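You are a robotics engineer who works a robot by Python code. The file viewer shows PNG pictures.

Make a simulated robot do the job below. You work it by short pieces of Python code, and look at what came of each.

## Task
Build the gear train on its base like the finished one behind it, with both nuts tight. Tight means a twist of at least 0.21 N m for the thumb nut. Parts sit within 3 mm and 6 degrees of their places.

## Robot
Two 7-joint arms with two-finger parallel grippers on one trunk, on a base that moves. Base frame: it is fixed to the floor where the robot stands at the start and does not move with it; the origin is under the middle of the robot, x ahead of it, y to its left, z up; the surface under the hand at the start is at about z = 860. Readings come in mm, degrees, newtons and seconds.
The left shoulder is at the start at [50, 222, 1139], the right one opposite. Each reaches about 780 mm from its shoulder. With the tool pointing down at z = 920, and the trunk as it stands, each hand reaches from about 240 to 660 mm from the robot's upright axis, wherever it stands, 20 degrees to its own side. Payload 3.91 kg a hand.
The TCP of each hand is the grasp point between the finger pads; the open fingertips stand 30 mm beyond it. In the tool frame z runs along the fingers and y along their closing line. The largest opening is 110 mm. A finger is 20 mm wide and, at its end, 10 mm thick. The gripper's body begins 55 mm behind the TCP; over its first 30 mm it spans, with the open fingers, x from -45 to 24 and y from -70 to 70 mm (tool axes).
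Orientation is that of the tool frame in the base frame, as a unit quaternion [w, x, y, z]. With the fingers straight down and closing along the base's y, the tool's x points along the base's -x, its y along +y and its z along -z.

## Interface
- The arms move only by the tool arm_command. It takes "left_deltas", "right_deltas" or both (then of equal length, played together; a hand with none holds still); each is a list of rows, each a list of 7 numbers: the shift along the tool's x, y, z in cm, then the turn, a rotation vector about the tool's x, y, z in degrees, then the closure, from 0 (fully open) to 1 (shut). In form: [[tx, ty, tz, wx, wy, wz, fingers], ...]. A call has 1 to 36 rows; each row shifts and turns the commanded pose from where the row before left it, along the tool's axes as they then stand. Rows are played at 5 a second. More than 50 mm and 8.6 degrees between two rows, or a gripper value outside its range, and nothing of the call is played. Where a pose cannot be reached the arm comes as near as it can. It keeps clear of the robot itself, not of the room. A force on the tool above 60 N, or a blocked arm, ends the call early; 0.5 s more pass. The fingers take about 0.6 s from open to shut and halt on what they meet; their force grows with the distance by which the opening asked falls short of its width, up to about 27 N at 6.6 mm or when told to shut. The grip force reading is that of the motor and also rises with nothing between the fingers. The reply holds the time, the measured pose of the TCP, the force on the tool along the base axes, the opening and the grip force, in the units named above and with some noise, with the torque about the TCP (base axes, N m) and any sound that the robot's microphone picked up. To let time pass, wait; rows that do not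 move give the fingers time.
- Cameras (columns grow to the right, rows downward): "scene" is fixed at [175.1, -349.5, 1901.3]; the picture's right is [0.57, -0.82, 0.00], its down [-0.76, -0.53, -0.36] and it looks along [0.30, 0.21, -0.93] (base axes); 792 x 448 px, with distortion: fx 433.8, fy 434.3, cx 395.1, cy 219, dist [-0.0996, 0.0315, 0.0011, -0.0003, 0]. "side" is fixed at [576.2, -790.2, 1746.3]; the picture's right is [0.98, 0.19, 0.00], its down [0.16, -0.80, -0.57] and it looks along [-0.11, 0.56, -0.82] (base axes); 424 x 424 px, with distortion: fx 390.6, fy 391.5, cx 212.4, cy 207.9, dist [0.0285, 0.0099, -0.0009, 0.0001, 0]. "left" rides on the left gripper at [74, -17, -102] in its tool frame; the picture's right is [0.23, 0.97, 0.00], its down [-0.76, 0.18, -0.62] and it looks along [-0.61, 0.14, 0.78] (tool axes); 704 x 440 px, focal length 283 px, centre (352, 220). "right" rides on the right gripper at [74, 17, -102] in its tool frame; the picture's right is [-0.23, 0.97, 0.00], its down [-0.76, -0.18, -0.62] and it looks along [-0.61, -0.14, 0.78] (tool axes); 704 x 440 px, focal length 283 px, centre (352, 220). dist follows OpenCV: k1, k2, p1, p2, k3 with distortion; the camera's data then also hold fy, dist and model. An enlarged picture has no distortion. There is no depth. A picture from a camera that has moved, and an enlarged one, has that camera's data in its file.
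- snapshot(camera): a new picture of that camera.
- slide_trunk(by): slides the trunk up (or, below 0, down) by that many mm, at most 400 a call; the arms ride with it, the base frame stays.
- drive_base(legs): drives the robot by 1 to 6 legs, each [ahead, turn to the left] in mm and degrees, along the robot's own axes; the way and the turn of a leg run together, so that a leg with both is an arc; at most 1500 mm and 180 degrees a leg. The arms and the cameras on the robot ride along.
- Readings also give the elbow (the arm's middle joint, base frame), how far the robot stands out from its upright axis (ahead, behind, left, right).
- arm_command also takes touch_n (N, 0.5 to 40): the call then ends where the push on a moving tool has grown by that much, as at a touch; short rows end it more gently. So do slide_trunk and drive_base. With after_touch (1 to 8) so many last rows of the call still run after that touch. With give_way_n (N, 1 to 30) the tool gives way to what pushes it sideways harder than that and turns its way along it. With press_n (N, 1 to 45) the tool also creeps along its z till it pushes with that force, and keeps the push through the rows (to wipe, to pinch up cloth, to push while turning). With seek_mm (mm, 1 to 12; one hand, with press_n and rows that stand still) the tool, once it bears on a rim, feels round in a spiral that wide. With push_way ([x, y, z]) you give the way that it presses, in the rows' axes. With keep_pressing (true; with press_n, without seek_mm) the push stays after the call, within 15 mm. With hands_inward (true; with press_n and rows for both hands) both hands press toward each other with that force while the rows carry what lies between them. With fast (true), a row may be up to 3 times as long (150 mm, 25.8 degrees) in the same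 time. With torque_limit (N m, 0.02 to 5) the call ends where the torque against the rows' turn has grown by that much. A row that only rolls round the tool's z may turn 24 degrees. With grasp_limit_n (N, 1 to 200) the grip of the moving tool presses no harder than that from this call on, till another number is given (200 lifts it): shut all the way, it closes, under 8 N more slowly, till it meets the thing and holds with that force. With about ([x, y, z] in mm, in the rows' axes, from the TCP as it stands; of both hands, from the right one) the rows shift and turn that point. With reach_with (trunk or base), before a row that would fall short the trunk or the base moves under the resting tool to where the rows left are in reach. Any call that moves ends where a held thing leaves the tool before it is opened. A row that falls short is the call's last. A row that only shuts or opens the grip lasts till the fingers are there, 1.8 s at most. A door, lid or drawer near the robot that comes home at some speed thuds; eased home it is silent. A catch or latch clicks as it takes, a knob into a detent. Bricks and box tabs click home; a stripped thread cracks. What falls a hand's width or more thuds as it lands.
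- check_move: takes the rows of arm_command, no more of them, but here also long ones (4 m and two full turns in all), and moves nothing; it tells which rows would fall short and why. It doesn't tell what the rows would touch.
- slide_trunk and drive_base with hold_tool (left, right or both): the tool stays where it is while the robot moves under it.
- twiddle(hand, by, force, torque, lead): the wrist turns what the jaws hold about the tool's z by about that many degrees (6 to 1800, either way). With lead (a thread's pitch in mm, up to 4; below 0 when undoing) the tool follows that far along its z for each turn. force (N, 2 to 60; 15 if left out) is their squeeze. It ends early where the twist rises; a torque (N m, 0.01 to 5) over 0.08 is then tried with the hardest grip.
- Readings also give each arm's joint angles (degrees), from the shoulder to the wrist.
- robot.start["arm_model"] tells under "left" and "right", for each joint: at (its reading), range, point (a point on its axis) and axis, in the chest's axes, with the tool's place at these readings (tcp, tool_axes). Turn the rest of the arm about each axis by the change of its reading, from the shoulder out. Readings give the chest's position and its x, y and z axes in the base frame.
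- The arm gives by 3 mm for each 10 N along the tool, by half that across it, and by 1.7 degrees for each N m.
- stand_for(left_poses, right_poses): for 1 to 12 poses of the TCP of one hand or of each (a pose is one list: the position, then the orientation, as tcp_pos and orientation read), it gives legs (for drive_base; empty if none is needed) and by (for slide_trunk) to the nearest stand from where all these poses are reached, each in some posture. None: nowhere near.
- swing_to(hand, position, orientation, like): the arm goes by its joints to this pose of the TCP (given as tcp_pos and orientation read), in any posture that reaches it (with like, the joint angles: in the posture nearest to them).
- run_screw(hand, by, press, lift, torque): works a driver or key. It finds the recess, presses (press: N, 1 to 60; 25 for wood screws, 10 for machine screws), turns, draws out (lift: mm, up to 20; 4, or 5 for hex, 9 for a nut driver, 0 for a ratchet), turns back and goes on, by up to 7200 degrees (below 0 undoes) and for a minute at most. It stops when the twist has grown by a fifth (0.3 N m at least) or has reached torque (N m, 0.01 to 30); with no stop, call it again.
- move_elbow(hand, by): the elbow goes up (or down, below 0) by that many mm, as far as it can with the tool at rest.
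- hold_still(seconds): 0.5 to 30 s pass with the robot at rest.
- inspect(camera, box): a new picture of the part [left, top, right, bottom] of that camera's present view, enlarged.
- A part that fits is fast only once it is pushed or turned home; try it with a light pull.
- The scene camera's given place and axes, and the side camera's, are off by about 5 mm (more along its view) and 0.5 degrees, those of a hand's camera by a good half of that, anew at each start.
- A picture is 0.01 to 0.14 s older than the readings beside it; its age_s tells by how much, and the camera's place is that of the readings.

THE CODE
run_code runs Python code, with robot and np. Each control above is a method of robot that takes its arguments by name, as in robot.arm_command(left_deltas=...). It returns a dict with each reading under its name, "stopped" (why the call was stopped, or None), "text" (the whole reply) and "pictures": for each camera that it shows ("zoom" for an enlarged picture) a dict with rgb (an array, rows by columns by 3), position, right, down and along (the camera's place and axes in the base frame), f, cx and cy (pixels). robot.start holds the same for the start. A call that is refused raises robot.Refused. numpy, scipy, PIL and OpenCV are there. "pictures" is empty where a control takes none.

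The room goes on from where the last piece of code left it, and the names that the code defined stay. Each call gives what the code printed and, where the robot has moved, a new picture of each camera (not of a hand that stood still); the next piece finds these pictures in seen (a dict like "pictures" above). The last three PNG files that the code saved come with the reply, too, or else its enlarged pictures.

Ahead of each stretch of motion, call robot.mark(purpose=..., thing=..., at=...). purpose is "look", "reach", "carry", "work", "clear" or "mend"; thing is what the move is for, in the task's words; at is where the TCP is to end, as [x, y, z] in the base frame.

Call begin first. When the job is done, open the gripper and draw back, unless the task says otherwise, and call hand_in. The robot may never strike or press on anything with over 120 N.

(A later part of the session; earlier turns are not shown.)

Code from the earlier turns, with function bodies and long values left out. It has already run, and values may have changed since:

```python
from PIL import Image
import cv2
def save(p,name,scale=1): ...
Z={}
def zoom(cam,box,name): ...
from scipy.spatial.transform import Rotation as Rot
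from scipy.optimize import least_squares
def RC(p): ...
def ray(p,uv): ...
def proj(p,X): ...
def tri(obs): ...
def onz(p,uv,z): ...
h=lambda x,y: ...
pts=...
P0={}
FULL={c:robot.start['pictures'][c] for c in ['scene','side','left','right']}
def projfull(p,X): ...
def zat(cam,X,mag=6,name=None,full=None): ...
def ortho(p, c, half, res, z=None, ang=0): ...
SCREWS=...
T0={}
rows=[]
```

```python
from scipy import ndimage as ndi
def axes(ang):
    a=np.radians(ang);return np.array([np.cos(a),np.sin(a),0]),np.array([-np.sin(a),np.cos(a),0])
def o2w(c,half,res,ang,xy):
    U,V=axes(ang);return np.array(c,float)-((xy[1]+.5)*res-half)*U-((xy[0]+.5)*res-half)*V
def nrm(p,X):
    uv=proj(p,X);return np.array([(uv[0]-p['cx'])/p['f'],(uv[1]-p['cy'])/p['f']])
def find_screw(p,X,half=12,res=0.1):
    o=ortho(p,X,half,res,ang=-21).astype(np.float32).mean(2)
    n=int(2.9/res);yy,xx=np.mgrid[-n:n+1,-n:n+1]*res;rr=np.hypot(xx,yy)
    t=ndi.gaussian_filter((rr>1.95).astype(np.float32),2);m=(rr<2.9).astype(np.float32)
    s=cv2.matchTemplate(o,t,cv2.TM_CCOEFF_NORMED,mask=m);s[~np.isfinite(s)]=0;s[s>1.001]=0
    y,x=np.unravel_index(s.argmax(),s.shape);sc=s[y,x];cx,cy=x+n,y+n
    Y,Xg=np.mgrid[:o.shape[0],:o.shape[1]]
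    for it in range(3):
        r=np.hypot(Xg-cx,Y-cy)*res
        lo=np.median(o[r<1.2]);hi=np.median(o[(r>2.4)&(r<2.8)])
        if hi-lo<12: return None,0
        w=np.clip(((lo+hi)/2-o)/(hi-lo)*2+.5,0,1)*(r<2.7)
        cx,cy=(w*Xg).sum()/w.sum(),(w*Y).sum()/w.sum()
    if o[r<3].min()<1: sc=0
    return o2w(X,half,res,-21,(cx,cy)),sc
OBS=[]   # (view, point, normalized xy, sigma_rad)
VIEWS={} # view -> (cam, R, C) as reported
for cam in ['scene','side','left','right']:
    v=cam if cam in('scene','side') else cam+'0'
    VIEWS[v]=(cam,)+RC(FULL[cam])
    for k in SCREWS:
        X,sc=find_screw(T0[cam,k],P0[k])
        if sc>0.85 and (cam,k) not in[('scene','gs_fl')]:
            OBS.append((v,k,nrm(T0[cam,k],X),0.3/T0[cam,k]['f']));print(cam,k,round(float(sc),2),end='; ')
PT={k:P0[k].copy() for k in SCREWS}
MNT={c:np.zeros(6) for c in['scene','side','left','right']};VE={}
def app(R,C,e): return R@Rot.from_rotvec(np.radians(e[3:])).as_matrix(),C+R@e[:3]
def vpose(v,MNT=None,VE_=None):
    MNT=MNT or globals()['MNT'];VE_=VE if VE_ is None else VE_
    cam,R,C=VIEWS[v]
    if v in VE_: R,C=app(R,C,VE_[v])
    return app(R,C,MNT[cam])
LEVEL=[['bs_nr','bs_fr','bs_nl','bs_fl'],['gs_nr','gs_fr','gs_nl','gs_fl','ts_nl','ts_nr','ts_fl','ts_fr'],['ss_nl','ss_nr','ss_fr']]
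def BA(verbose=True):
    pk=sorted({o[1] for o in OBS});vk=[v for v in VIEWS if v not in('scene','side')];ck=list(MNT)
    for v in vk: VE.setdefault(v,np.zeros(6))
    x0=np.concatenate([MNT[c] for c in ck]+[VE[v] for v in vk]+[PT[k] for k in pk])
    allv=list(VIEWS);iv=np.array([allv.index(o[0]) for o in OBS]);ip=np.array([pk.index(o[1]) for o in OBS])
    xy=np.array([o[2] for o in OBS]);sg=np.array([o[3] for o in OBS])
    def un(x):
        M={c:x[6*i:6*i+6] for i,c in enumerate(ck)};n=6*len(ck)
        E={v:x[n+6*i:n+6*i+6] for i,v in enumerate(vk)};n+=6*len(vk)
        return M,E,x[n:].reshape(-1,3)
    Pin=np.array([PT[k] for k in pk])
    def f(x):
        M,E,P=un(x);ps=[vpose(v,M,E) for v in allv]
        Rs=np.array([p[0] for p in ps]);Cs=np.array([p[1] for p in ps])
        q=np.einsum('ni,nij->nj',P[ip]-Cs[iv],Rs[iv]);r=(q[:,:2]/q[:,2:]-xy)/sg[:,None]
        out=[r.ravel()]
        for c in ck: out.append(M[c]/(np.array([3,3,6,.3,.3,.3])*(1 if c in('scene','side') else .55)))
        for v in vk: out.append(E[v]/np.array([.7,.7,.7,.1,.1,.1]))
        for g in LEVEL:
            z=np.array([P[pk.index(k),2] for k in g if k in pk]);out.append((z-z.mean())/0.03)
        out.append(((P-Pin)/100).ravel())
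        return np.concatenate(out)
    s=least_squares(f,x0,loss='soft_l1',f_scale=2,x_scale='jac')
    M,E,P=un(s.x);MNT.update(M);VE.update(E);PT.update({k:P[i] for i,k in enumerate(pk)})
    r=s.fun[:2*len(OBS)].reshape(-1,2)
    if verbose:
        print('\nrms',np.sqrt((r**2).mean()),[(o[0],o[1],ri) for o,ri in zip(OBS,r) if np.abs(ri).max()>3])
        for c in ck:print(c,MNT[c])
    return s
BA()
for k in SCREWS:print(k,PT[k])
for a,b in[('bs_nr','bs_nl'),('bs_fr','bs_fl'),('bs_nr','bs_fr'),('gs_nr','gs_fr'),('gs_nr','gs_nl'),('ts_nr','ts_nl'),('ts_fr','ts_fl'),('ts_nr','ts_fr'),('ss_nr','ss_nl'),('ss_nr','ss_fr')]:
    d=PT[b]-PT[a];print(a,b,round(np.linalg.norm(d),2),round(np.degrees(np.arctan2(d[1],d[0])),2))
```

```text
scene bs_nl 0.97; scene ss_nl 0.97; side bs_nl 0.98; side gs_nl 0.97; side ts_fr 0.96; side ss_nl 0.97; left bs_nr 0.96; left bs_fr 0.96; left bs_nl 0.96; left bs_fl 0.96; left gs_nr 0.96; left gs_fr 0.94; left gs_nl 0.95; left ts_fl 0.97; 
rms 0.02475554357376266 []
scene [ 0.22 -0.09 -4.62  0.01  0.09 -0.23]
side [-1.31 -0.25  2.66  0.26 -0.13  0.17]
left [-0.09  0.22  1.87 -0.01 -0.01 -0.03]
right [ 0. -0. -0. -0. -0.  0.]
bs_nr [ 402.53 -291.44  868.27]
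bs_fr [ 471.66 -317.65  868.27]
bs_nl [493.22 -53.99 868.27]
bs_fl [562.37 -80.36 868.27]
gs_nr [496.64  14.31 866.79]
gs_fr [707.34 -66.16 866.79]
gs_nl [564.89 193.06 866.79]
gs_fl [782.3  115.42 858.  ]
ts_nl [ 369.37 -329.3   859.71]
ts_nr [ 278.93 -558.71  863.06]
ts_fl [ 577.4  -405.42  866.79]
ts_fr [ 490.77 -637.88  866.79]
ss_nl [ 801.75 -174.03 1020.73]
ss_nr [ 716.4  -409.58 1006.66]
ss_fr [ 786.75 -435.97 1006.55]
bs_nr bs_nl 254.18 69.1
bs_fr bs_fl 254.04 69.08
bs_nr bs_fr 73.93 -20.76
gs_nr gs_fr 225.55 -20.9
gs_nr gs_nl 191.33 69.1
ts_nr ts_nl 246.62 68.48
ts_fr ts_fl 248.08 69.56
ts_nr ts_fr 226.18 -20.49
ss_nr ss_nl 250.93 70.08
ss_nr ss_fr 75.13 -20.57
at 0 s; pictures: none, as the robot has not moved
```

```python
def inimg(p,X,rad):
    H,W=p['rgb'].shape[:2];X=np.array(X,float)
    R,C=RC(p)
    if (X-C)@R[:,2]<20:return False
    uv=proj(p,X+rad*np.array([[1,0,0],[0,1,0],[-1,0,0],[0,-1,0],[.7,.7,0],[-.7,.7,0],[.7,-.7,0],[-.7,-.7,0]]))
    return bool((uv>1).all() and (uv[:,0]<W-1).all() and (uv[:,1]<H-1).all())
def find_screw(p,X,half=12,res=0.1):
    o=ortho(p,X,half,res,ang=-21).astype(np.float32).mean(2)
    n=int(2.8/res);yy,xx=np.mgrid[-n:n+1,-n:n+1]*res;rr=np.hypot(xx,yy)
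    m=(rr<2.8).astype(np.float32);t=ndi.gaussian_filter((rr>1.95).astype(np.float32),2);N=m.sum()
    t=(t-(t*m).sum()/N)*m;t/=np.sqrt((t*t).sum())
    fl=lambda a,k:cv2.filter2D(a.astype(np.float64),-1,k.astype(np.float64))
    var=np.maximum(fl(o*o,m)-fl(o,m)**2/N,0)
    s=fl(o,t)/np.sqrt(var+N*16);s[:n]=0;s[-n:]=0;s[:,:n]=0;s[:,-n:]=0
    cy,cx=np.unravel_index(s.argmax(),s.shape);sc=s[cy,cx]
    Y,Xg=np.mgrid[:o.shape[0],:o.shape[1]]
    for it in range(3):
        r=np.hypot(Xg-cx,Y-cy)*res
        lo=np.median(o[r<1.2]);hi=np.median(o[(r>2.3)&(r<2.7)])
        if not hi-lo>12: return None,0
        w=np.clip(((lo+hi)/2-o)/(hi-lo)*2+.5,0,1)*(r<2.6)
        cx,cy=(w*Xg).sum()/w.sum(),(w*Y).sum()/w.sum()
    Xo=o2w(X,half,res,-21,(cx,cy))
    if not inimg(p,Xo,2.8): sc=0
    return Xo,sc
OBS=[]
for cam in ['scene','side','left','right']:
    v=cam if cam in('scene','side') else cam+'0'
    for k in SCREWS:
        X,sc=find_screw(T0[cam,k],P0[k],half=14)
        if sc>0.88 and (cam,k) not in[('scene','gs_fl')]:
            OBS.append((v,k,nrm(T0[cam,k],X),0.3/T0[cam,k]['f']));print(cam,k,round(float(sc),2),end='; ')
BA()
for k in SCREWS:print(k,PT[k])
def dims():
  for a,b in[('bs_nr','bs_nl'),('bs_fr','bs_fl'),('bs_nr','bs_fr'),('gs_nr','gs_fr'),('gs_nr','gs_nl'),('ts_nr','ts_nl'),('ts_fr','ts_fl'),('ts_nr','ts_fr'),('ss_nr','ss_nl'),('ss_nr','ss_fr')]:
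    d=PT[b]-PT[a];print(a,b,round(np.linalg.norm(d),2),round(np.degrees(np.arctan2(d[1],d[0])),2))
dims()
```

```text
scene bs_nl 0.97; scene bs_fl 0.97; scene gs_nr 0.96; scene gs_fr 0.97; scene ts_nr 0.95; scene ts_fl 0.97; scene ts_fr 0.96; scene ss_nl 0.97; scene ss_nr 0.95; scene ss_fr 0.96; side bs_nr 0.97; side bs_fr 0.97; side bs_nl 0.97; side bs_fl 0.97; side gs_nr 0.97; side gs_fr 0.97; side gs_nl 0.97; side gs_fl 0.97; side ts_nl 0.96; side ts_nr 0.94; side ts_fl 0.96; side ts_fr 0.96; side ss_nl 0.97; side ss_nr 0.95; side ss_fr 0.96; left bs_nr 0.96; left bs_fr 0.95; left bs_nl 0.96; left bs_fl 0.95; left gs_nr 0.96; left gs_fr 0.93; left gs_nl 0.95; left ts_fl 0.96; right bs_nr 0.93; right bs_fr 0.92; right bs_nl 0.91; right ts_nl 0.93; right ts_nr 0.92; 
rms 0.2813399615044422 []
scene [-4.8  -3.35 -2.11 -0.16  0.47 -0.34]
side [-1.87  0.22  0.5   0.2  -0.06  0.18]
left [-1.09  0.58  1.33 -0.08 -0.15 -0.1 ]
right [-0.43 -0.51  1.04 -0.33  0.13 -0.07]
bs_nr [ 403.62 -294.42  869.24]
bs_fr [ 472.9  -320.89  869.24]
bs_nl [494.43 -56.54 869.24]
bs_fl [563.74 -82.99 869.24]
gs_nr [497.98  11.83 867.37]
gs_fr [709.55 -69.01 867.37]
gs_nl [566.25 190.51 867.37]
gs_fl [777.85 109.67 867.37]
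ts_nl [ 367.85 -329.07  867.37]
ts_nr [ 279.96 -559.49  867.37]
ts_fl [ 579.44 -409.91  867.36]
ts_fr [ 491.59 -640.17  867.37]
ss_nl [ 803.47 -174.63 1019.62]
ss_nr [ 712.68 -412.49 1019.62]
ss_fr [ 781.95 -438.97 1019.62]
bs_nr bs_nl 254.63 69.11
bs_fr bs_fl 254.65 69.1
bs_nr bs_fr 74.16 -20.9
gs_nr gs_fr 226.48 -20.91
gs_nr gs_nl 191.28 69.09
ts_nr ts_nl 246.61 69.12
ts_fr ts_fl 246.46 69.12
ts_nr ts_fr 226.49 -20.87
ss_nr ss_nl 254.6 69.11
ss_nr ss_fr 74.16 -20.92
at 0 s; pictures: none, as the robot has not moved
```

```python
ANG=-20.9
U,V=axes(ANG);W=np.array([0,0,1.])
def fix(p,v):
    R,C=vpose(v);q=dict(p);q.update(position=C,right=R[:,0],down=R[:,1],along=R[:,2]);return q
def BC(): 
    c=np.mean([PT[k] for k in LEVEL[0]],0);c[2]=0;return c
def t_(X): d=np.asarray(X,float)-BC();return np.array([d@U,d@V,d[2]])
def w_(u,v,z): return BC()+u*U+v*V+z*W
vo={'a':'scene','b':'scene','c':'scene','sc_tray':'scene','sc_sample':'scene','d':'side','e':'side','f':'side','sd_sample':'side','g':'left0','h':'left0','i':'left0','j':'right0','k':'right0','l':'right0'}
pts.update({'S_nutL':[('sc_sample',(302,64)),('sd_sample',(301,43))],'S_nutR':[('sc_sample',(521,301)),('sd_sample',(189,278))],
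'S_s1':[('a',(404,102)),('sd_sample',(271,102))],'S_s2':[('a',(515,223)),('sd_sample',(252,143))],'S_s3':[('a',(629,347)),('sd_sample',(232,186)),('g',(208,408))],'S_s4':[('b',(453,136)),('sd_sample',(211,231)),('g',(17,369))]})
print(BC(),BC()@U,BC()@V)
P1={}
for k,o in pts.items():
    X,r=tri([(fix(Z[n],vo[n]),uv) for n,uv in o]);P1[k]=X;print(k,t_(X),r)
```

```text
[ 483.67 -188.71    0.  ] 519.1703341609567 -3.746681782737039
bs_nr [ -37.26 -127.71  868.58] [0.12 0.02 0.12 0.11]
bs_fr [  36.66 -127.36  868.79] [0.29 0.13 0.08 0.23]
bs_nl [-37.22 127.17 868.78] [0.38 0.41 0.21]
bs_fl [ 36.77 127.29 869.22] [0.36 0.21 0.51]
h4 [ -0.45 -59.56 882.83] [0.29 0.28 0.3 ]
h3 [ -0.38 -20.02 882.99] [0.43 0.31 0.2 ]
h2 [ -0.56  19.75 882.89] [0.28 0.28]
h1 [ -0.44  59.34 883.44] [0.17 0.17]
studL [  0.01 108.18 954.09] [0.1  0.34 0.27]
studR [  -0.49 -108.05  954.15] [0.12 0.12]
gs_nr [-58.21 192.44 866.4 ] [0.25 0.09 0.22]
gs_fr [167.96 192.43 866.6 ] [0.2  0.81 0.64]
gs_nl [-58.33 383.05 866.5 ] [0.42 0.42]
gA [-20.25 245.36 884.71] [0.18 0.44 0.5 ]
gB [ 64.76 245.18 885.1 ] [0.18 0.11 0.28]
gC [-20.55 330.69 884.61] [0.22 0.22]
gD [ 64.89 330.65 885.  ] [0.33 0.62 0.66]
s1 [144.89 210.06 944.69] [0.32 0.22 0.52]
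s2 [145.06 259.95 945.15] [0.46 0.46]
s3 [145.22 310.25 944.8 ] [0.25 0.25]
s4 [144.95 360.05 944.97] [0.52 0.52]
ts_nl [ -58.5  -172.49  866.98] [0.2 0.2]
ts_nr [ -58.19 -418.56  867.2 ] [0.15 0.22 0.27]
ts_fl [ 167.82 -172.14  866.43] [0.1  0.07 0.1 ]
ts_fr [ 168.26 -418.63  867.63] [0.3 0.3]
nutA [ -15.37 -219.79  880.42] [0.24 0.24]
nutB [  86.87 -387.61  880.52] [0.3  0.31 0.5 ]
blueA [  24.45 -212.06  894.69] [0.32 0.54 0.59]
blueB [ 102.47 -245.06  894.59] [0.65 0.55 0.71]
yelA [  74.5  -201.69  884.16] [0.39 0.4  0.2 ]
yelB [ -24.   -306.88  885.21] [0.02 0.33 0.31]
redA [  56.43 -338.66  873.82] [0.3  0.22 0.29]
redB [ 101.38 -314.05  873.41] [0.2 0.2]
postA [ -35.28 -372.84  915.97] [0.16 0.24 0.22]
postB [  24.74 -372.39  916.49] [0.14 0.26 0.39]
barL [ 144.62 -186.36  881.13] [0.06 0.06]
barR [ 144.96 -402.83  880.84] [0.24 0.69 0.48]
S_nutL [ 330.99  108.8  1107.68] [0.25 0.25]
S_nutR [ 330.73 -107.74 1108.19] [0.14 0.14]
S_s1 [ 330.54   59.2  1095.64] [0.42 0.42]
S_s2 [ 330.83   19.72 1095.22] [0.37 0.37]
S_s3 [ 330.98  -19.99 1095.82] [0.24 0.74 0.75]
S_s4 [ 330.91  -59.8  1096.2 ] [0.63 0.77 0.82]
at 0 s; pictures: none, as the robot has not moved
```

```python
def sheet(keys,cams,half=16,res=0.16,name='sheet.png',P=None):
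    P=P or P1;rows=[]
    for cam,v in cams:
        row=[]
        for k in keys:
            if (cam,k) not in T0: T0[cam,k]=zat(cam,P[k],6,full=FULL[cam])
            o=ortho(fix(T0[cam,k],v),P[k],half,res,ang=ANG).copy()
            n=o.shape[0];
            for m in range(-15,16,5):
                x=int(round(n/2-.5+m/res));cv2.line(o,(x,n//2-2),(x,n//2+2),(0,255,0));cv2.line(o,(n//2-2,x),(n//2+2,x),(0,255,0))
            cv2.putText(o,k,(2,12),0,0.45,(255,0,0));row.append(o)
        rows.append(np.hstack(row))
    Image.fromarray(np.vstack(rows)).save(name)
sheet(['nutA','nutB','blueA','blueB','yelA','yelB','redA','redB','postA'],[('scene','scene'),('side','side'),('right','right0')],name='s1.png')
sheet(['h1','h4','studL','s1','s2','gB','barL','barR'],[('scene','scene'),('side','side'),('left','left0'),('right','right0')],name='s2.png')
```

```text
at 0 s; pictures: s1.png, s2.png
```

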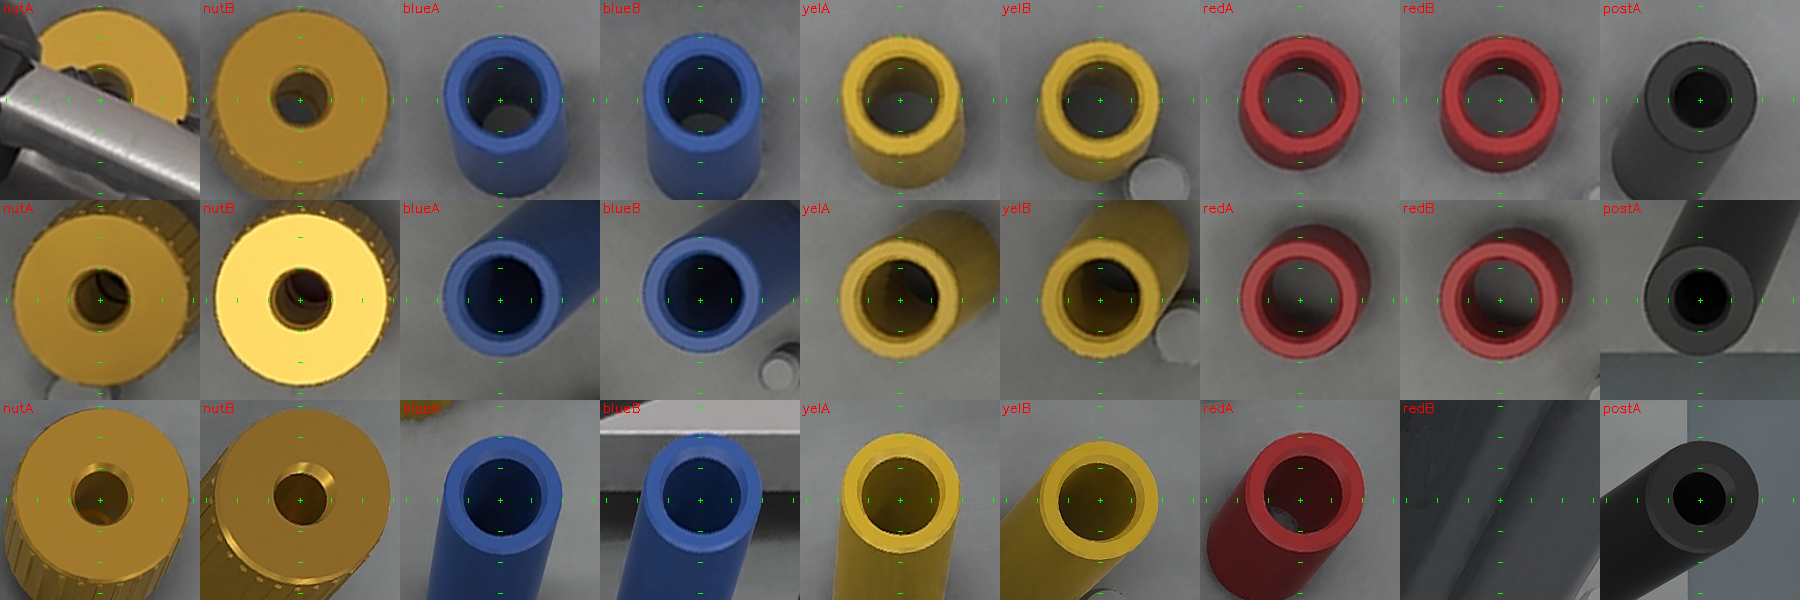

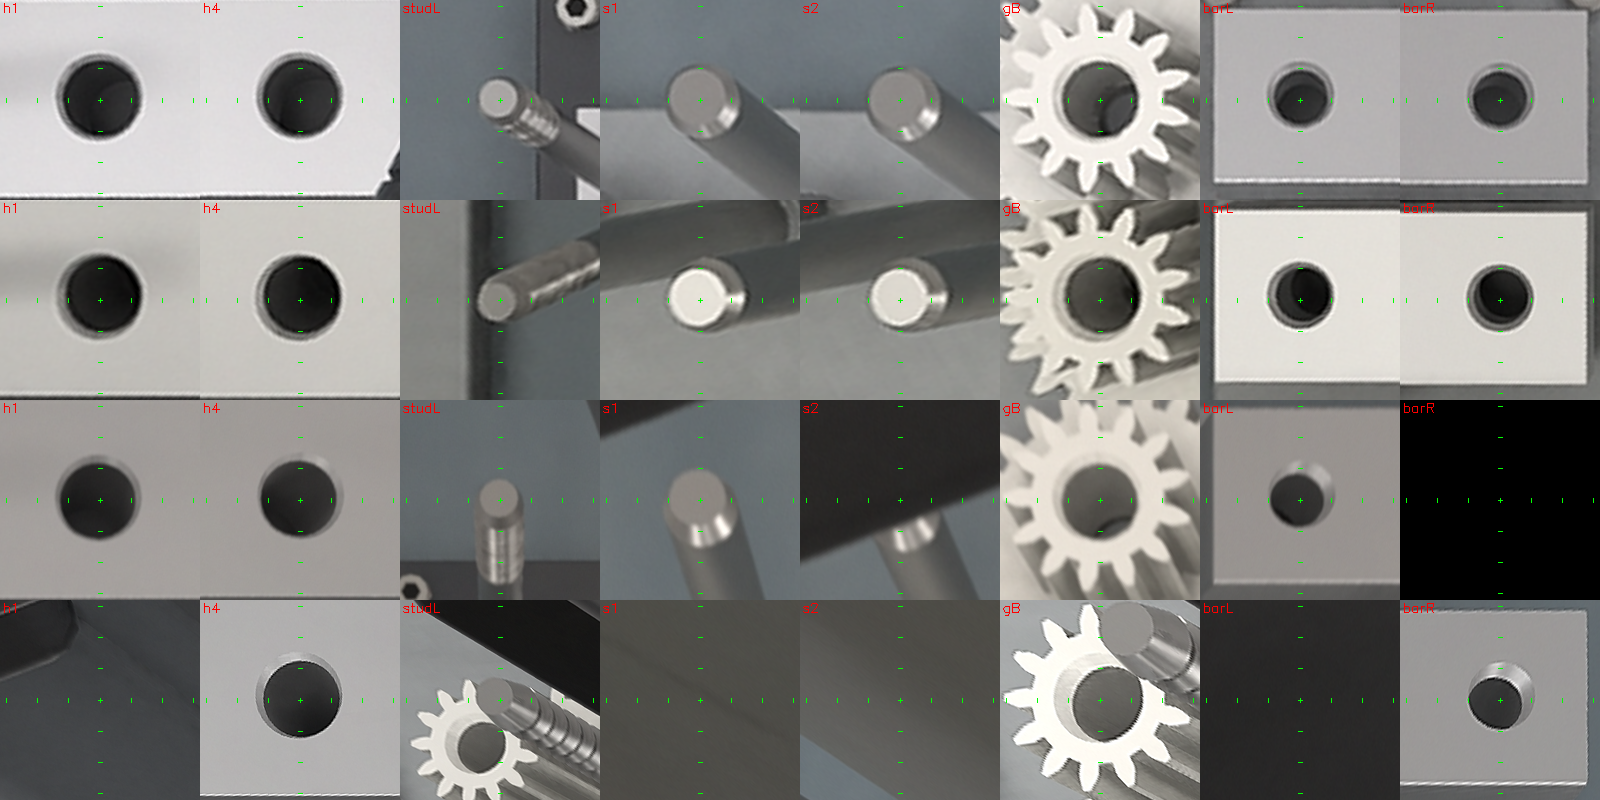

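```python
def Rq(q): return Rot.from_quat([q[1],q[2],q[3],q[0]]).as_matrix()
def qR(R): q=Rot.from_matrix(R).as_quat();return [float(q[3]),float(q[0]),float(q[1]),float(q[2])]
RD=np.diag([-1.,1,-1])
def Ryaw(y): return Rot.from_euler('z',ANG+y,degrees=True).as_matrix()@RD   # y=0: closing along v, camera towards robot
def nominal(cam):
    s=-1 if cam=='left' else 1
    C=np.array([74,17*s,-102.]);a=np.array([-74,-17*s,0.]);a/=np.linalg.norm(a)
    al=a*0.6229+np.array([0,0,0.7823]);al/=np.linalg.norm(al)
    r=np.array([-17*s,74,0.]);r/=np.linalg.norm(r);return np.array([r,np.cross(al,r),al]).T,C
def tool_of(cam,R,C):
    # tool pose from a true camera pose
    Rn,Cn=app(*nominal(cam),MNT[cam]);Rt=R@Rn.T;return Rt,C-Rt@Cn
ims=[]
for cam in['left','right']:
    R,C=vpose(cam+'0');Rt,Pt=tool_of(cam,R,C);print(cam,Pt,Rot.from_matrix(Rt@RD.T).as_rotvec(degrees=True))
    row=[]
    for s in(-1,1):
        X=Pt+Rt@np.array([0,55*s,20]);z=fix(zat(cam,X,4,full=FULL[cam]),cam+'0');im=z['rgb'].copy();Z[f'tip{cam}{s}']=z
        for x in(-10,10):
            for zz in (30,20,10,0):
                uv=proj(z,Pt+Rt@np.array([x,55*s,zz]));cv2.circle(im,(int(uv[0]),int(uv[1])),3,(255,0,0))
        row.append(np.clip(im*1.5,0,255).astype(np.uint8))
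    ims.append(np.hstack(row))
Image.fromarray(np.vstack(ims)).save('tips.png')
R,C=vpose('left0');Rt,Pt=tool_of('left',R,C);row=[]
for cam in['scene','side']:
    z=fix(zat(cam,Pt,6),cam);im=z['rgb'].copy()
    for s in(-1,1):
        for x in(-10,10):
            for zz in(30,0):
                uv=proj(z,Pt+Rt@np.array([x,55*s,zz]));cv2.circle(im,(int(uv[0]),int(uv[1])),2,(255,0,0))
    row.append(im[:424])
Image.fromarray(np.hstack(row)).save('tips2.png')
pose=lambda u,v,z,y:[float(a) for a in w_(u,v,z)]+qR(Ryaw(y))
print(robot.stand_for(left_poses=[pose(145,360,950,-90),pose(145,210,950,-90),pose(145,360,1030,-90),pose(0,-60,940,-90),pose(-20,330,896,-90),pose(0,60,1030,-90)],
 right_poses=[pose(145,-295,900,90),pose(87,-388,900,90),pose(0,108,950,90),pose(0,108,1040,90),pose(-35,-373,920,0),pose(0,-108,980,0)]))
print('edge',t_(onz(fix(Z['e'],'side'),h(0,472),861)),t_(onz(fix(Z['e'],'side'),h(390,0),861)))
sc=fix(FULL['scene'],'scene');sd=fix(FULL['side'],'side')
zoom('scene',[200,250,380,400],'m');zoom('side',[60,170,200,310],'n')
Image.fromarray(np.hstack([Z['m']['rgb'][:424],Z['n']['rgb']])).save('mn.png')
import os;os.remove('m.png');os.remove('n.png')
```

```text
left [ 402.48   -0.18 1164.66] [-0.   -0.04  0.14]
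right [ 345.92 -309.07 1000.72] [ 0.04 -0.1   0.02]
{'stopped': None, 'text': 'legs: [[0.0, -18.4], [237.2, 0.0], [0.0, 3.4]]\nby: 0.0', 'legs': [[0.0, -18.4], [237.2, 0.0], [0.0, 3.4]], 'by': 0.0, 'pictures': {}}
edge [-107.46  -76.29  861.  ] [-106.67  164.62  861.  ]
m (447, 792, 3) {'position': array([ 175.1, -349.5, 1901.3]), 'right': array([ 0.57, -0.82,  0.  ]), 'down': array([-0.76, -0.53, -0.36]), 'along': array([ 0.3 ,  0.21, -0.93]), 'f': 1243.8, 'cx': 707.0, 'cy': -88.9, 'age_s': 0.023}
n (424, 424, 3) {'position': array([ 576.2, -790.2, 1746.3]), 'right': array([0.98, 0.19, 0.  ]), 'down': array([ 0.16, -0.8 , -0.57]), 'along': array([-0.11,  0.56, -0.82]), 'f': 1186.8, 'cx': 461.2, 'cy': 114.7, 'age_s': 0.022}
at 0 s; pictures: scene, side, tips.png, tips2.png, mn.png
```

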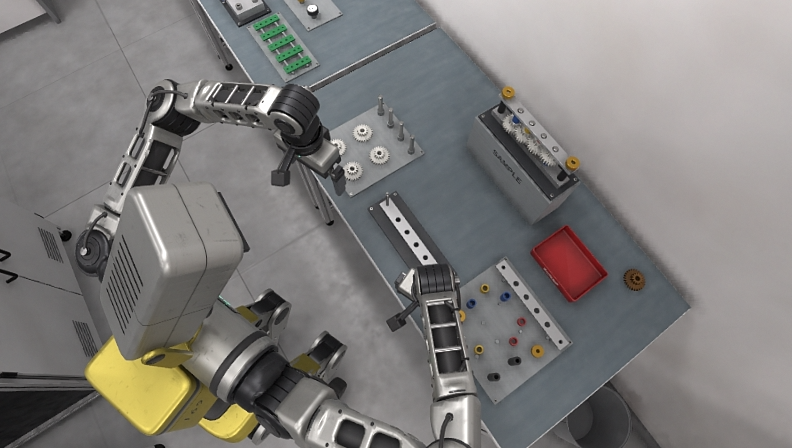

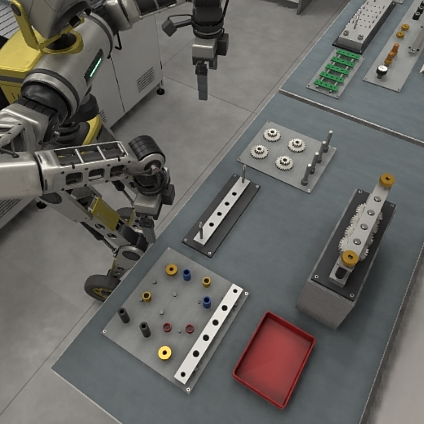

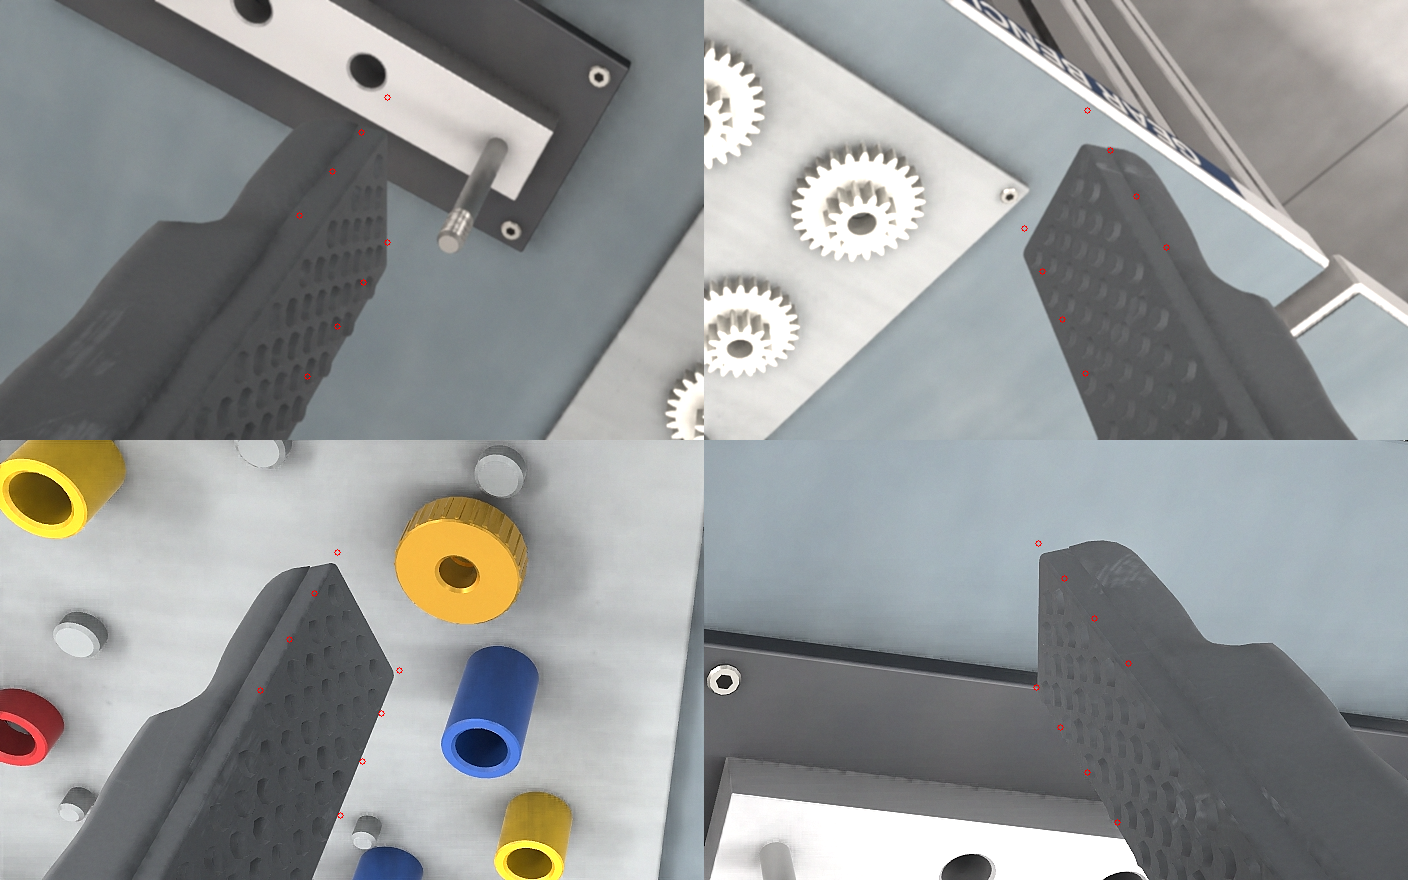

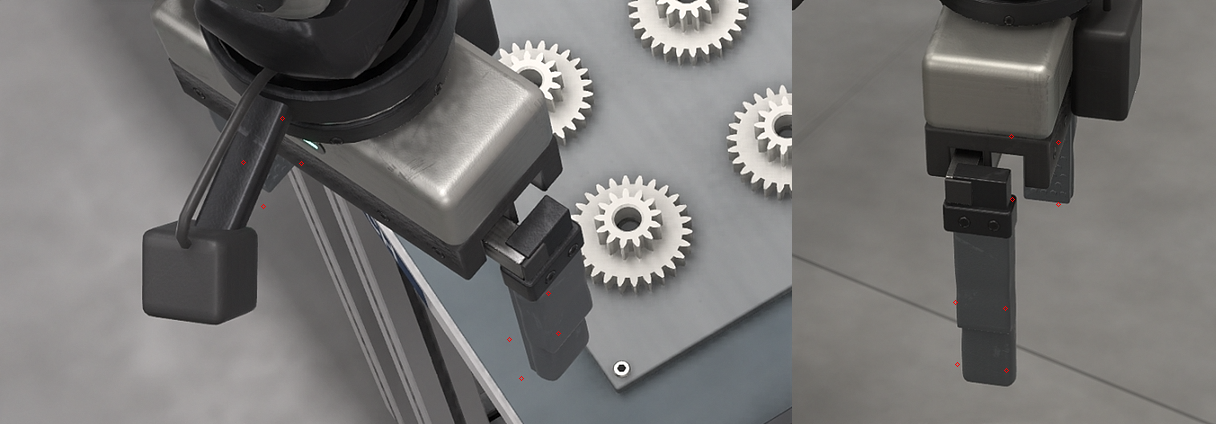

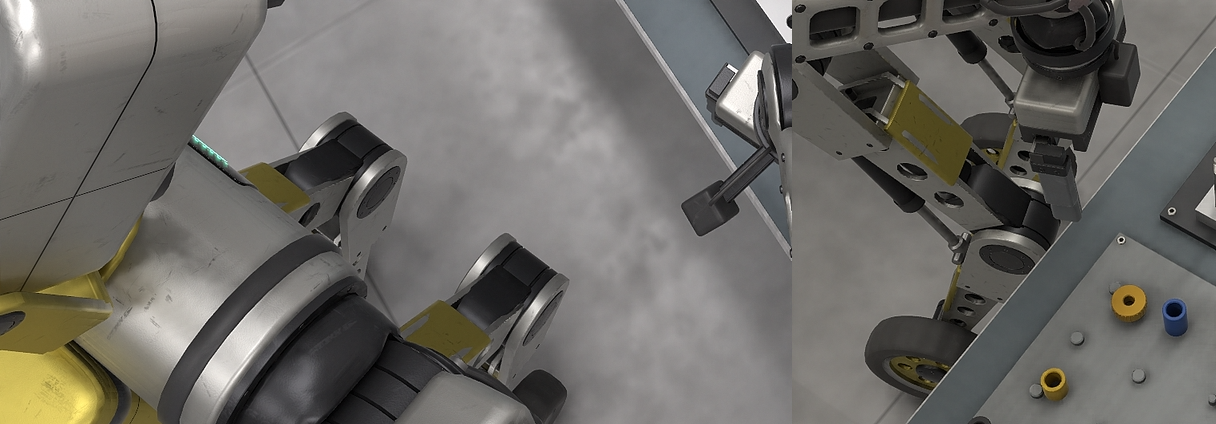

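```python
def find_circle(p,X,r,pol=1,search=2.5,res=0.1,chan=None):
    # circle of radius r in the level plane through X; pol=+1 dark inside, -1 bright inside, 0 either
    half=r+search+1.5
    if not inimg(p,X,r+0.5): return None,0,0
    o=ortho(p,X,half,res,ang=ANG).astype(np.float32)
    g=np.sqrt(o.max(2) if chan is None else o[...,chan])
    gx=ndi.gaussian_filter(g,2,order=(0,1));gy=ndi.gaussian_filter(g,2,order=(1,0))
    th=np.linspace(0,2*np.pi,72,endpoint=False);cs,sn=np.cos(th),np.sin(th);c0=half/res-.5
    off=np.arange(-search,search+.01,0.2)/res;ox,oy=[a.ravel() for a in np.meshgrid(off,off)]
    def G(x,y,cs,sn):
        d=ndi.map_coordinates(gx,[y,x],order=1)*cs+ndi.map_coordinates(gy,[y,x],order=1)*sn
        return np.abs(d) if pol==0 else d*pol
    d=G(c0+ox[:,None]+r/res*cs,c0+oy[:,None]+r/res*sn,cs,sn)
    i=np.tanh(d/0.25).mean(1).argmax();cx,cy=c0+ox[i],c0+oy[i]
    rr=(r+np.arange(-.6,.61,.03))/res
    d=G(cx+rr[:,None]*cs,cy+rr[:,None]*sn,cs,sn);j=d.argmax(0);st=d.max(0);ok=(j>0)&(j<len(rr)-1)&(st>0.04)
    if ok.sum()<20:return None,0,0
    ex,ey=(cx+rr[j]*cs)[ok],(cy+rr[j]*sn)[ok]
    s=least_squares(lambda a:np.r_[(np.hypot(ex-a[0],ey-a[1])-a[2])*res,(a[2]*res-r)],[cx,cy,r/res],loss='cauchy',f_scale=0.1)
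    return o2w(X,half,res,ANG,s.x[:2]),s.x[2]*res,(np.abs(s.fun[:-1])<0.2).sum()/72
for i,vv in enumerate([59.4,19.8,-19.8,-59.4]): P1[f'bar{i+1}']=(P1['barL']+P1['barR'])/2+vv*V
RAD={**{f'h{i}':6.15 for i in(1,2,3,4)},**{'g'+g:6.15 for g in'ABCD'},**{c+g:6.3 for c in('blue','yel','red') for g in'AB'},'postA':4.3,'postB':4.3,'nutA':4.1,'nutB':4.1,'barL':4.4,'barR':4.4,**{f'bar{i}':6.3 for i in(1,2,3,4)},**{f's{i}':4.5 for i in(1,2,3,4)},'studL':3.0,'studR':3.0}
issolid=lambda k:k[0]=='s'
for k,r in RAD.items():
    X=P1[k]-(0 if issolid(k) else W*0.7);ob=[];msg=''
    for cam,v in[('scene','scene'),('side','side'),('left','left0'),('right','right0')]:
        if (cam,k) not in T0: T0[cam,k]=zat(cam,X,6,full=FULL[cam])
        p=fix(T0[cam,k],v);d=X-p['position']
        if np.hypot(*d[:2])/abs(d[2])>1.0 and not issolid(k): continue
        Xc,rf,q=find_circle(p,X,r,0 if issolid(k) else 1,search=1.5)
        if q>0.7: ob.append((p,proj(p,Xc),v,Xc));msg+=f' {cam} r{rf:.2f} q{q:.2f}'
    if len(ob)>1:
        Xt,res=tri([o[:2] for o in ob]);PT[k]=Xt;print(k,t_(Xt),res,msg)
        for p,uv,v,Xc in ob: OBS.append((v,k,nrm(p,Xc),0.5/p['f']))
    else: print(k,'--',msg)
```

```text
h1 [  0.03  59.54 882.24] [0.07 0.06 0.02]  scene r6.09 q1.00 side r5.99 q0.88 left r6.01 q1.00
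h2 [  0.03  19.83 882.2 ] [0.07 0.06 0.02]  scene r6.08 q0.94 side r6.02 q0.82 left r6.02 q1.00
h3 [  0.01 -19.89 882.23] [0.2  0.13 0.07]  scene r6.13 q0.90 side r5.97 q0.90 left r6.01 q1.00
h4 [  0.04 -59.59 882.3 ] [0.1  0.02 0.04 0.05]  scene r6.14 q0.85 side r6.04 q0.97 left r6.02 q1.00 right r6.12 q1.00
gA [-20.12 245.51 884.35] [0.04 0.01 0.03]  scene r6.10 q0.99 side r6.04 q0.90 left r6.05 q1.00
gB [ 65.16 245.62 884.12] [0.05 0.05 0.05]  scene r6.09 q1.00 side r6.02 q0.94 left r6.01 q1.00
gC --  left r6.03 q1.00
gD [ 64.88 330.6  884.59] [0.08 0.08]  scene r6.09 q1.00 left r5.97 q0.97
blueA [  25.08 -212.55  894.5 ] [0.11 0.06 0.07]  scene r6.20 q0.79 side r6.19 q1.00 right r6.23 q1.00
blueB [ 103.52 -245.47  894.25] [0.02 0.02]  scene r6.21 q0.83 side r6.16 q1.00
yelA [  74.92 -201.85  884.76] [0.02 0.02]  scene r6.22 q1.00 side r6.19 q1.00
yelB [ -23.87 -306.91  884.51] [0.03 0.02 0.02]  scene r6.19 q1.00 side r6.19 q1.00 right r6.24 q1.00
redA -- 
redB [ 101.7  -314.3   873.31] [0.01 0.01]  scene r6.45 q0.71 side r6.50 q0.72
postA --  side r4.17 q1.00
postB [  24.99 -372.85  915.26] [0.03 0.03]  scene r4.40 q0.71 side r4.20 q0.75
nutA [ -15.02 -220.01  880.32] [0.01 0.01]  side r4.29 q0.88 right r4.32 q0.90
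nutB --  scene r4.24 q0.76
barL [ 145.34 -186.46  880.29] [0. 0.]  scene r4.32 q0.86 side r4.28 q0.92
barR [ 145.33 -402.89  880.33] [0.02 0.02]  scene r4.31 q0.94 side r4.30 q0.89
bar1 --  side r6.30 q0.72
bar2 --  scene r6.32 q0.82
bar3 [ 145.33 -314.55  880.51] [0.03 0.03]  scene r6.31 q0.83 side r6.28 q0.74
bar4 [ 145.38 -354.19  880.28] [0.05 0.05]  scene r6.30 q0.78 side r6.30 q0.79
s1 [145.28 210.46 944.64] [0.06 0.03 0.03]  scene r4.50 q0.92 side r4.58 q0.97 left r4.50 q0.89
s2 [145.33 260.69 944.47] [0. 0.]  scene r4.53 q0.93 side r4.56 q0.97
s3 [145.44 310.99 944.22] [0.16 0.16 0.14]  scene r4.48 q0.96 side r4.57 q1.00 right r4.45 q0.76
s4 [145.38 361.33 944.1 ] [0.04 0.04]  scene r4.50 q0.90 side r4.55 q1.00
studL [  0.02 108.26 954.6 ] [0.11 0.14 0.1  0.11]  scene r3.02 q1.00 side r3.06 q0.89 left r2.99 q1.00 right r3.00 q0.81
studR --  side r3.05 q1.00
at 0 s; pictures: 223_zoom.png, 224_zoom.png, 225_zoom.png
```

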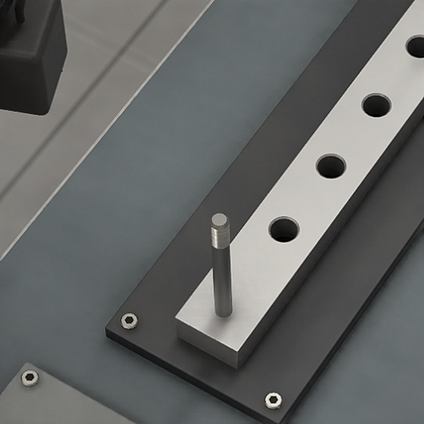

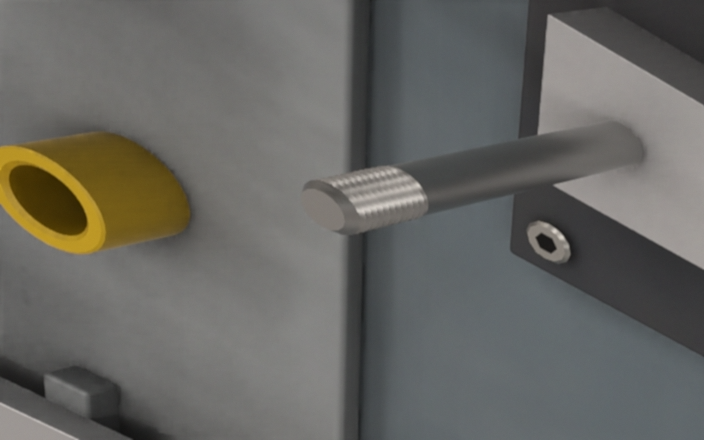

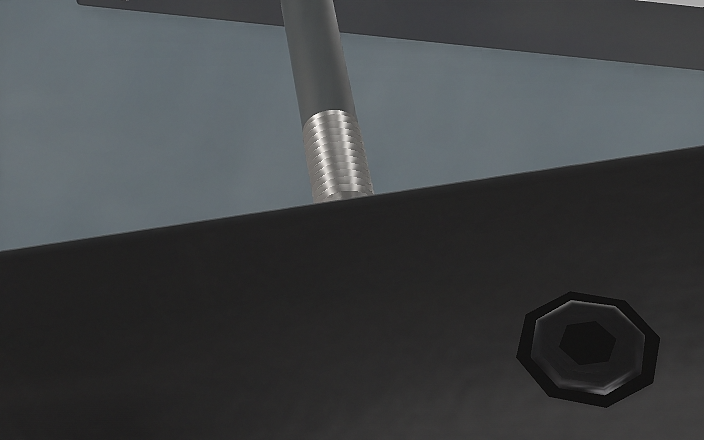

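```python
TIPS=[('left',-1,1,(386,136)),('left',-1,-1,(386,266)),('left',1,1,(380,143)),('left',1,-1,(318,256)),
      ('right',-1,1,(333,122)),('right',-1,-1,(395,237)),('right',1,1,(335,114)),('right',1,-1,(334,260))]
TIPO=[(c,s,x,np.array([(uv[0]-Z[f'tip{c}{s}']['cx']),(uv[1]-Z[f'tip{c}{s}']['cy'])])/Z[f'tip{c}{s}']['f']) for c,s,x,uv in TIPS]
NOM={c:nominal(c) for c in('left','right')}
import time
def BA(verbose=True):
    cnt={}
    for o in OBS:cnt[o[1]]=cnt.get(o[1],0)+1
    pk=sorted(cnt);vk=[v for v in VIEWS if v not in('scene','side')];ck=list(MNT)
    for v in vk: VE.setdefault(v,np.zeros(6))
    x=np.concatenate([MNT[c] for c in ck]+[VE[v] for v in vk]+[PT[k] for k in pk])
    allv=list(VIEWS);iv=np.array([allv.index(o[0]) for o in OBS]);ip=np.array([pk.index(o[1]) for o in OBS])
    xy=np.array([o[2] for o in OBS]);sg=np.array([o[3] for o in OBS])
    R0=np.array([VIEWS[v][1] for v in allv]);C0=np.array([VIEWS[v][2] for v in allv]);ic=np.array([ck.index(VIEWS[v][0]) for v in allv]);ie=np.array([allv.index(v) for v in vk])
    n1=6*len(ck);n2=n1+6*len(vk);Pin=x[n2:].reshape(-1,3).copy()
    sm=np.array([np.array([3,3,6,.35,.35,.35])*(1 if c in('scene','side') else .7) for c in ck])
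    lev=[[pk.index(k) for k in g if k in pk] for g in LEVEL];ia,ib=pk.index('bs_nr'),pk.index('bs_nl')
    def ap(R,C,e): return R@Rot.from_rotvec(np.radians(e[:,3:])).as_matrix(),C+np.einsum('nij,nj->ni',R,e[:,:3])
    def f(x):
        M=x[:n1].reshape(-1,6);E=np.zeros((len(allv),6));E[ie]=x[n1:n2].reshape(-1,6);P=x[n2:].reshape(-1,3)
        Rs,Cs=ap(*ap(R0,C0,E),M[ic])
        q=np.einsum('ni,nij->nj',P[ip]-Cs[iv],Rs[iv]);out=[((q[:,:2]/q[:,2:]-xy)/sg[:,None]).ravel()]
        out+=[(M/sm).ravel(),(E[ie]/np.array([.8,.8,.8,.1,.1,.1])).ravel(),((P-Pin)/200).ravel(),[(np.linalg.norm(P[ia]-P[ib])-254)/0.1]]
        for g in lev: out.append((P[g,2]-P[g,2].mean())/0.03)
        mp={c:app(*NOM[c],M[ck.index(c)]) for c in NOM}
        for c,s,xx,o in TIPO:
            q=(np.array([9.5*xx,55*s,30])-mp[c][1])@mp[c][0];out.append((q[:2]/q[2]-o)/0.002)
        return np.concatenate(out)
    for it in range(4):
        r=f(x);J=np.array([(f(x+1e-4*e)-r)/1e-4 for e in np.eye(len(x))]).T
        w=np.ones(len(r));w[:2*len(OBS)]=1/np.sqrt(1+(r[:2*len(OBS)]/2.5)**2) if it else 1
        x=x-np.linalg.lstsq(J*w[:,None],r*w,rcond=None)[0]
    r=f(x)
    MNT.update({c:x[6*i:6*i+6] for i,c in enumerate(ck)});VE.update({v:x[n1+6*i:n1+6*i+6] for i,v in enumerate(vk)});PT.update({k:x[n2+3*i:n2+3*i+3] for i,k in enumerate(pk)})
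    ro=r[:2*len(OBS)].reshape(-1,2)
    if verbose:
        print('rms',np.sqrt((ro**2).mean()),[(o[0],o[1],ri) for o,ri in zip(OBS,ro) if np.abs(ri).max()>4],'tips',r[-16:])
        for c in ck:print(c,MNT[c])
        print('BC',BC(),'h1',t_(PT['h1']))
t=time.time();BA();print(time.time()-t,VE);dims()
for cam in['left','right']:
    Rt,Pt=tool_of(cam,*vpose(cam+'0'));print(cam,Pt,Rot.from_matrix(Rt@RD.T).as_rotvec(degrees=True))
Rt,Pt=tool_of('left',*vpose('left0'));row=[]
for cam in['scene','side']:
    z=fix(zat(cam,Pt,6),cam);im=z['rgb'].copy()
    for s in(-1,1):
        for x in(-10,10):
            for zz in(30,10):
              for yy in (55,65):
                uv=proj(z,Pt+Rt@np.array([x,yy*s,zz]));cv2.circle(im,(int(uv[0]),int(uv[1])),1,(255,0,0))
    row.append(im[:424])
Image.fromarray(np.hstack(row)).save('tips2.png')
```

```text
rms 0.21489867644102845 [] tips [ 0.08 -1.19 -0.08  1.07 -0.3   0.49  0.44 -0.94  0.46  0.85 -0.65 -0.6   0.42  1.85 -0.16 -2.15]
scene [-5.44 -1.99  1.14 -0.19  0.43 -0.52]
side [-1.16  0.37  4.3   0.19 -0.2   0.02]
left [-1.07 -3.24  1.21 -0.04 -0.05 -0.25]
right [-0.46 -2.14  2.04 -0.42  0.26 -0.22]
BC [ 481.72 -188.38    0.  ] h1 [ -0.18  59.4  881.05]
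0.08726787567138672 {'left0': array([-0.39,  0.83,  0.39, -0.06, -0.01, -0.03]), 'right0': array([-0.39, -0.64, -0.3 , -0.07,  0.04, -0.03])}
bs_nr bs_nl 254.0 69.3
bs_fr bs_fl 254.02 69.3
bs_nr bs_fr 74.01 -20.7
gs_nr gs_fr 225.94 -20.72
gs_nr gs_nl 190.84 69.29
ts_nr ts_nl 246.02 69.32
ts_fr ts_fl 245.88 69.32
ts_nr ts_fr 226.0 -20.68
ss_nr ss_nl 253.98 69.31
ss_nr ss_fr 74.0 -20.73
left [ 403.32   -0.11 1164.9 ] [ 0.03 -0.06  0.17]
right [ 345.17 -309.24 1000.62] [ 0.04 -0.07  0.02]
at 0 s; pictures: tips2.png
```

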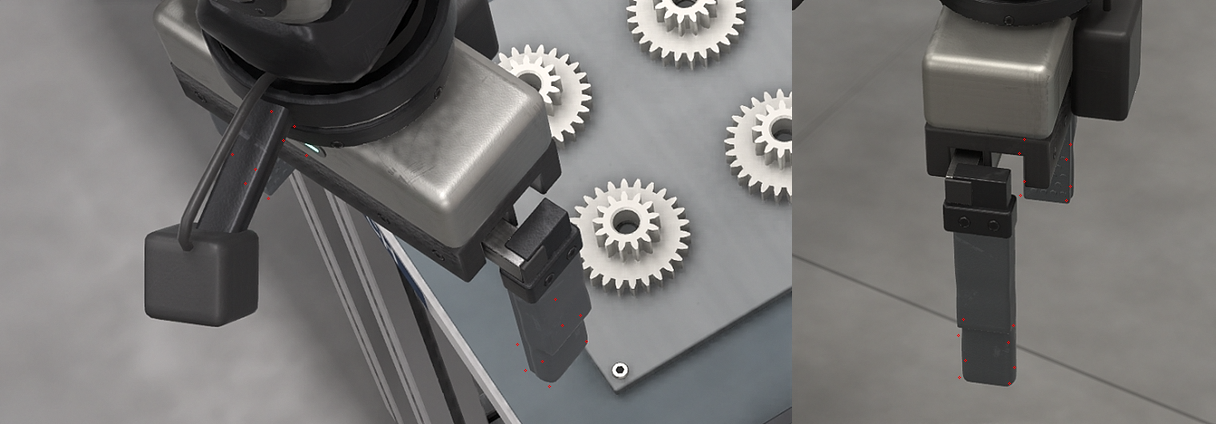

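```python
def BC():
    c=np.mean([PT[k] for k in LEVEL[0]],0);c[2]-=868.2;return c
def upd():
    global ANG,U,V
    d=PT['bs_nl']+PT['bs_fl']-PT['bs_nr']-PT['bs_fr'];ANG=np.degrees(np.arctan2(d[1],d[0]))-90;U,V=axes(ANG)
upd()
for k in RAD:
    if k in PT:print(k,t_(PT[k]),end='; ')
robot.mark(purpose='reach',thing='shaft',at=[549.0,-174.0,1165.0])
r=robot.drive_base(legs=[[175,-20.7]]);print(r['text']);LAST=r
```

```text
h1 [  0.03  59.4  881.16]; h2 [  0.03  19.78 881.15]; h3 [  0.03 -19.81 881.19]; h4 [  0.02 -59.41 881.26]; gA [-20.05 244.92 883.21]; gB [ 65.03 244.99 883.02]; gD [ 64.75 329.74 883.48]; blueA [  25.   -212.    893.35]; blueB [ 103.26 -244.84  893.06]; yelA [  74.73 -201.31  883.58]; yelB [ -23.86 -306.15  883.4 ]; redB [ 101.44 -313.53  872.19]; postB [  24.9  -371.91  914.01]; nutA [ -15.02 -219.48  879.23]; barL [ 144.99 -185.98  879.13]; barR [ 144.98 -401.93  879.21]; bar3 [ 144.98 -313.79  879.36]; bar4 [ 145.03 -353.34  879.13]; s1 [144.97 209.95 943.36]; s2 [145.02 260.07 943.13]; s3 [145.08 310.15 943.07]; s4 [145.07 360.41 942.79]; studL [  0.04 108.03 953.29]; time_s: 1.9
left_tcp_pos: [545.5, -177.5, 1164.6]
left_orientation: [0.0, 0.183, 0.983, 0.001]
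left_ft_force: [-0.9, -0.1, -0.1]
left_torque: [0.01, -0.04, 0.0]
left_gripper_width: 109.8
left_finger_force: 0.0
left_joint angles: [109.9, 10.2, -74.2, 81.5, 107.8, -111.1, 77.4]
left_elbow: [566.3, 88.2, 1245.7]
right_tcp_pos: [379.6, -443.4, 1001.1]
right_orientation: [0.0, 0.183, 0.983, -0.001]
right_ft_force: [0.1, -0.5, -0.7]
right_torque: [0.0, -0.01, -0.01]
right_gripper_width: 109.9
right_finger_force: 0.0
right_joint angles: [-22.7, 119.1, 21.3, 123.8, 110.6, -72.2, 41.6]
right_elbow: [113.6, -525.3, 1271.5]
trunk travel left (down, up): [-381.0, 102.0]
robot x, y, heading: [172.0, -35.0, -21.1]
stands out: [448.0, 293.0, 321.0, 553.0]
chest position: [169.3, -31.7, 1138.7]
chest axes: [[0.9326, -0.3609, 0.0002], [0.3609, 0.9326, 0.0], [-0.0002, 0.0001, 1.0]]
at 2 s; pictures: scene, right, left, side
```

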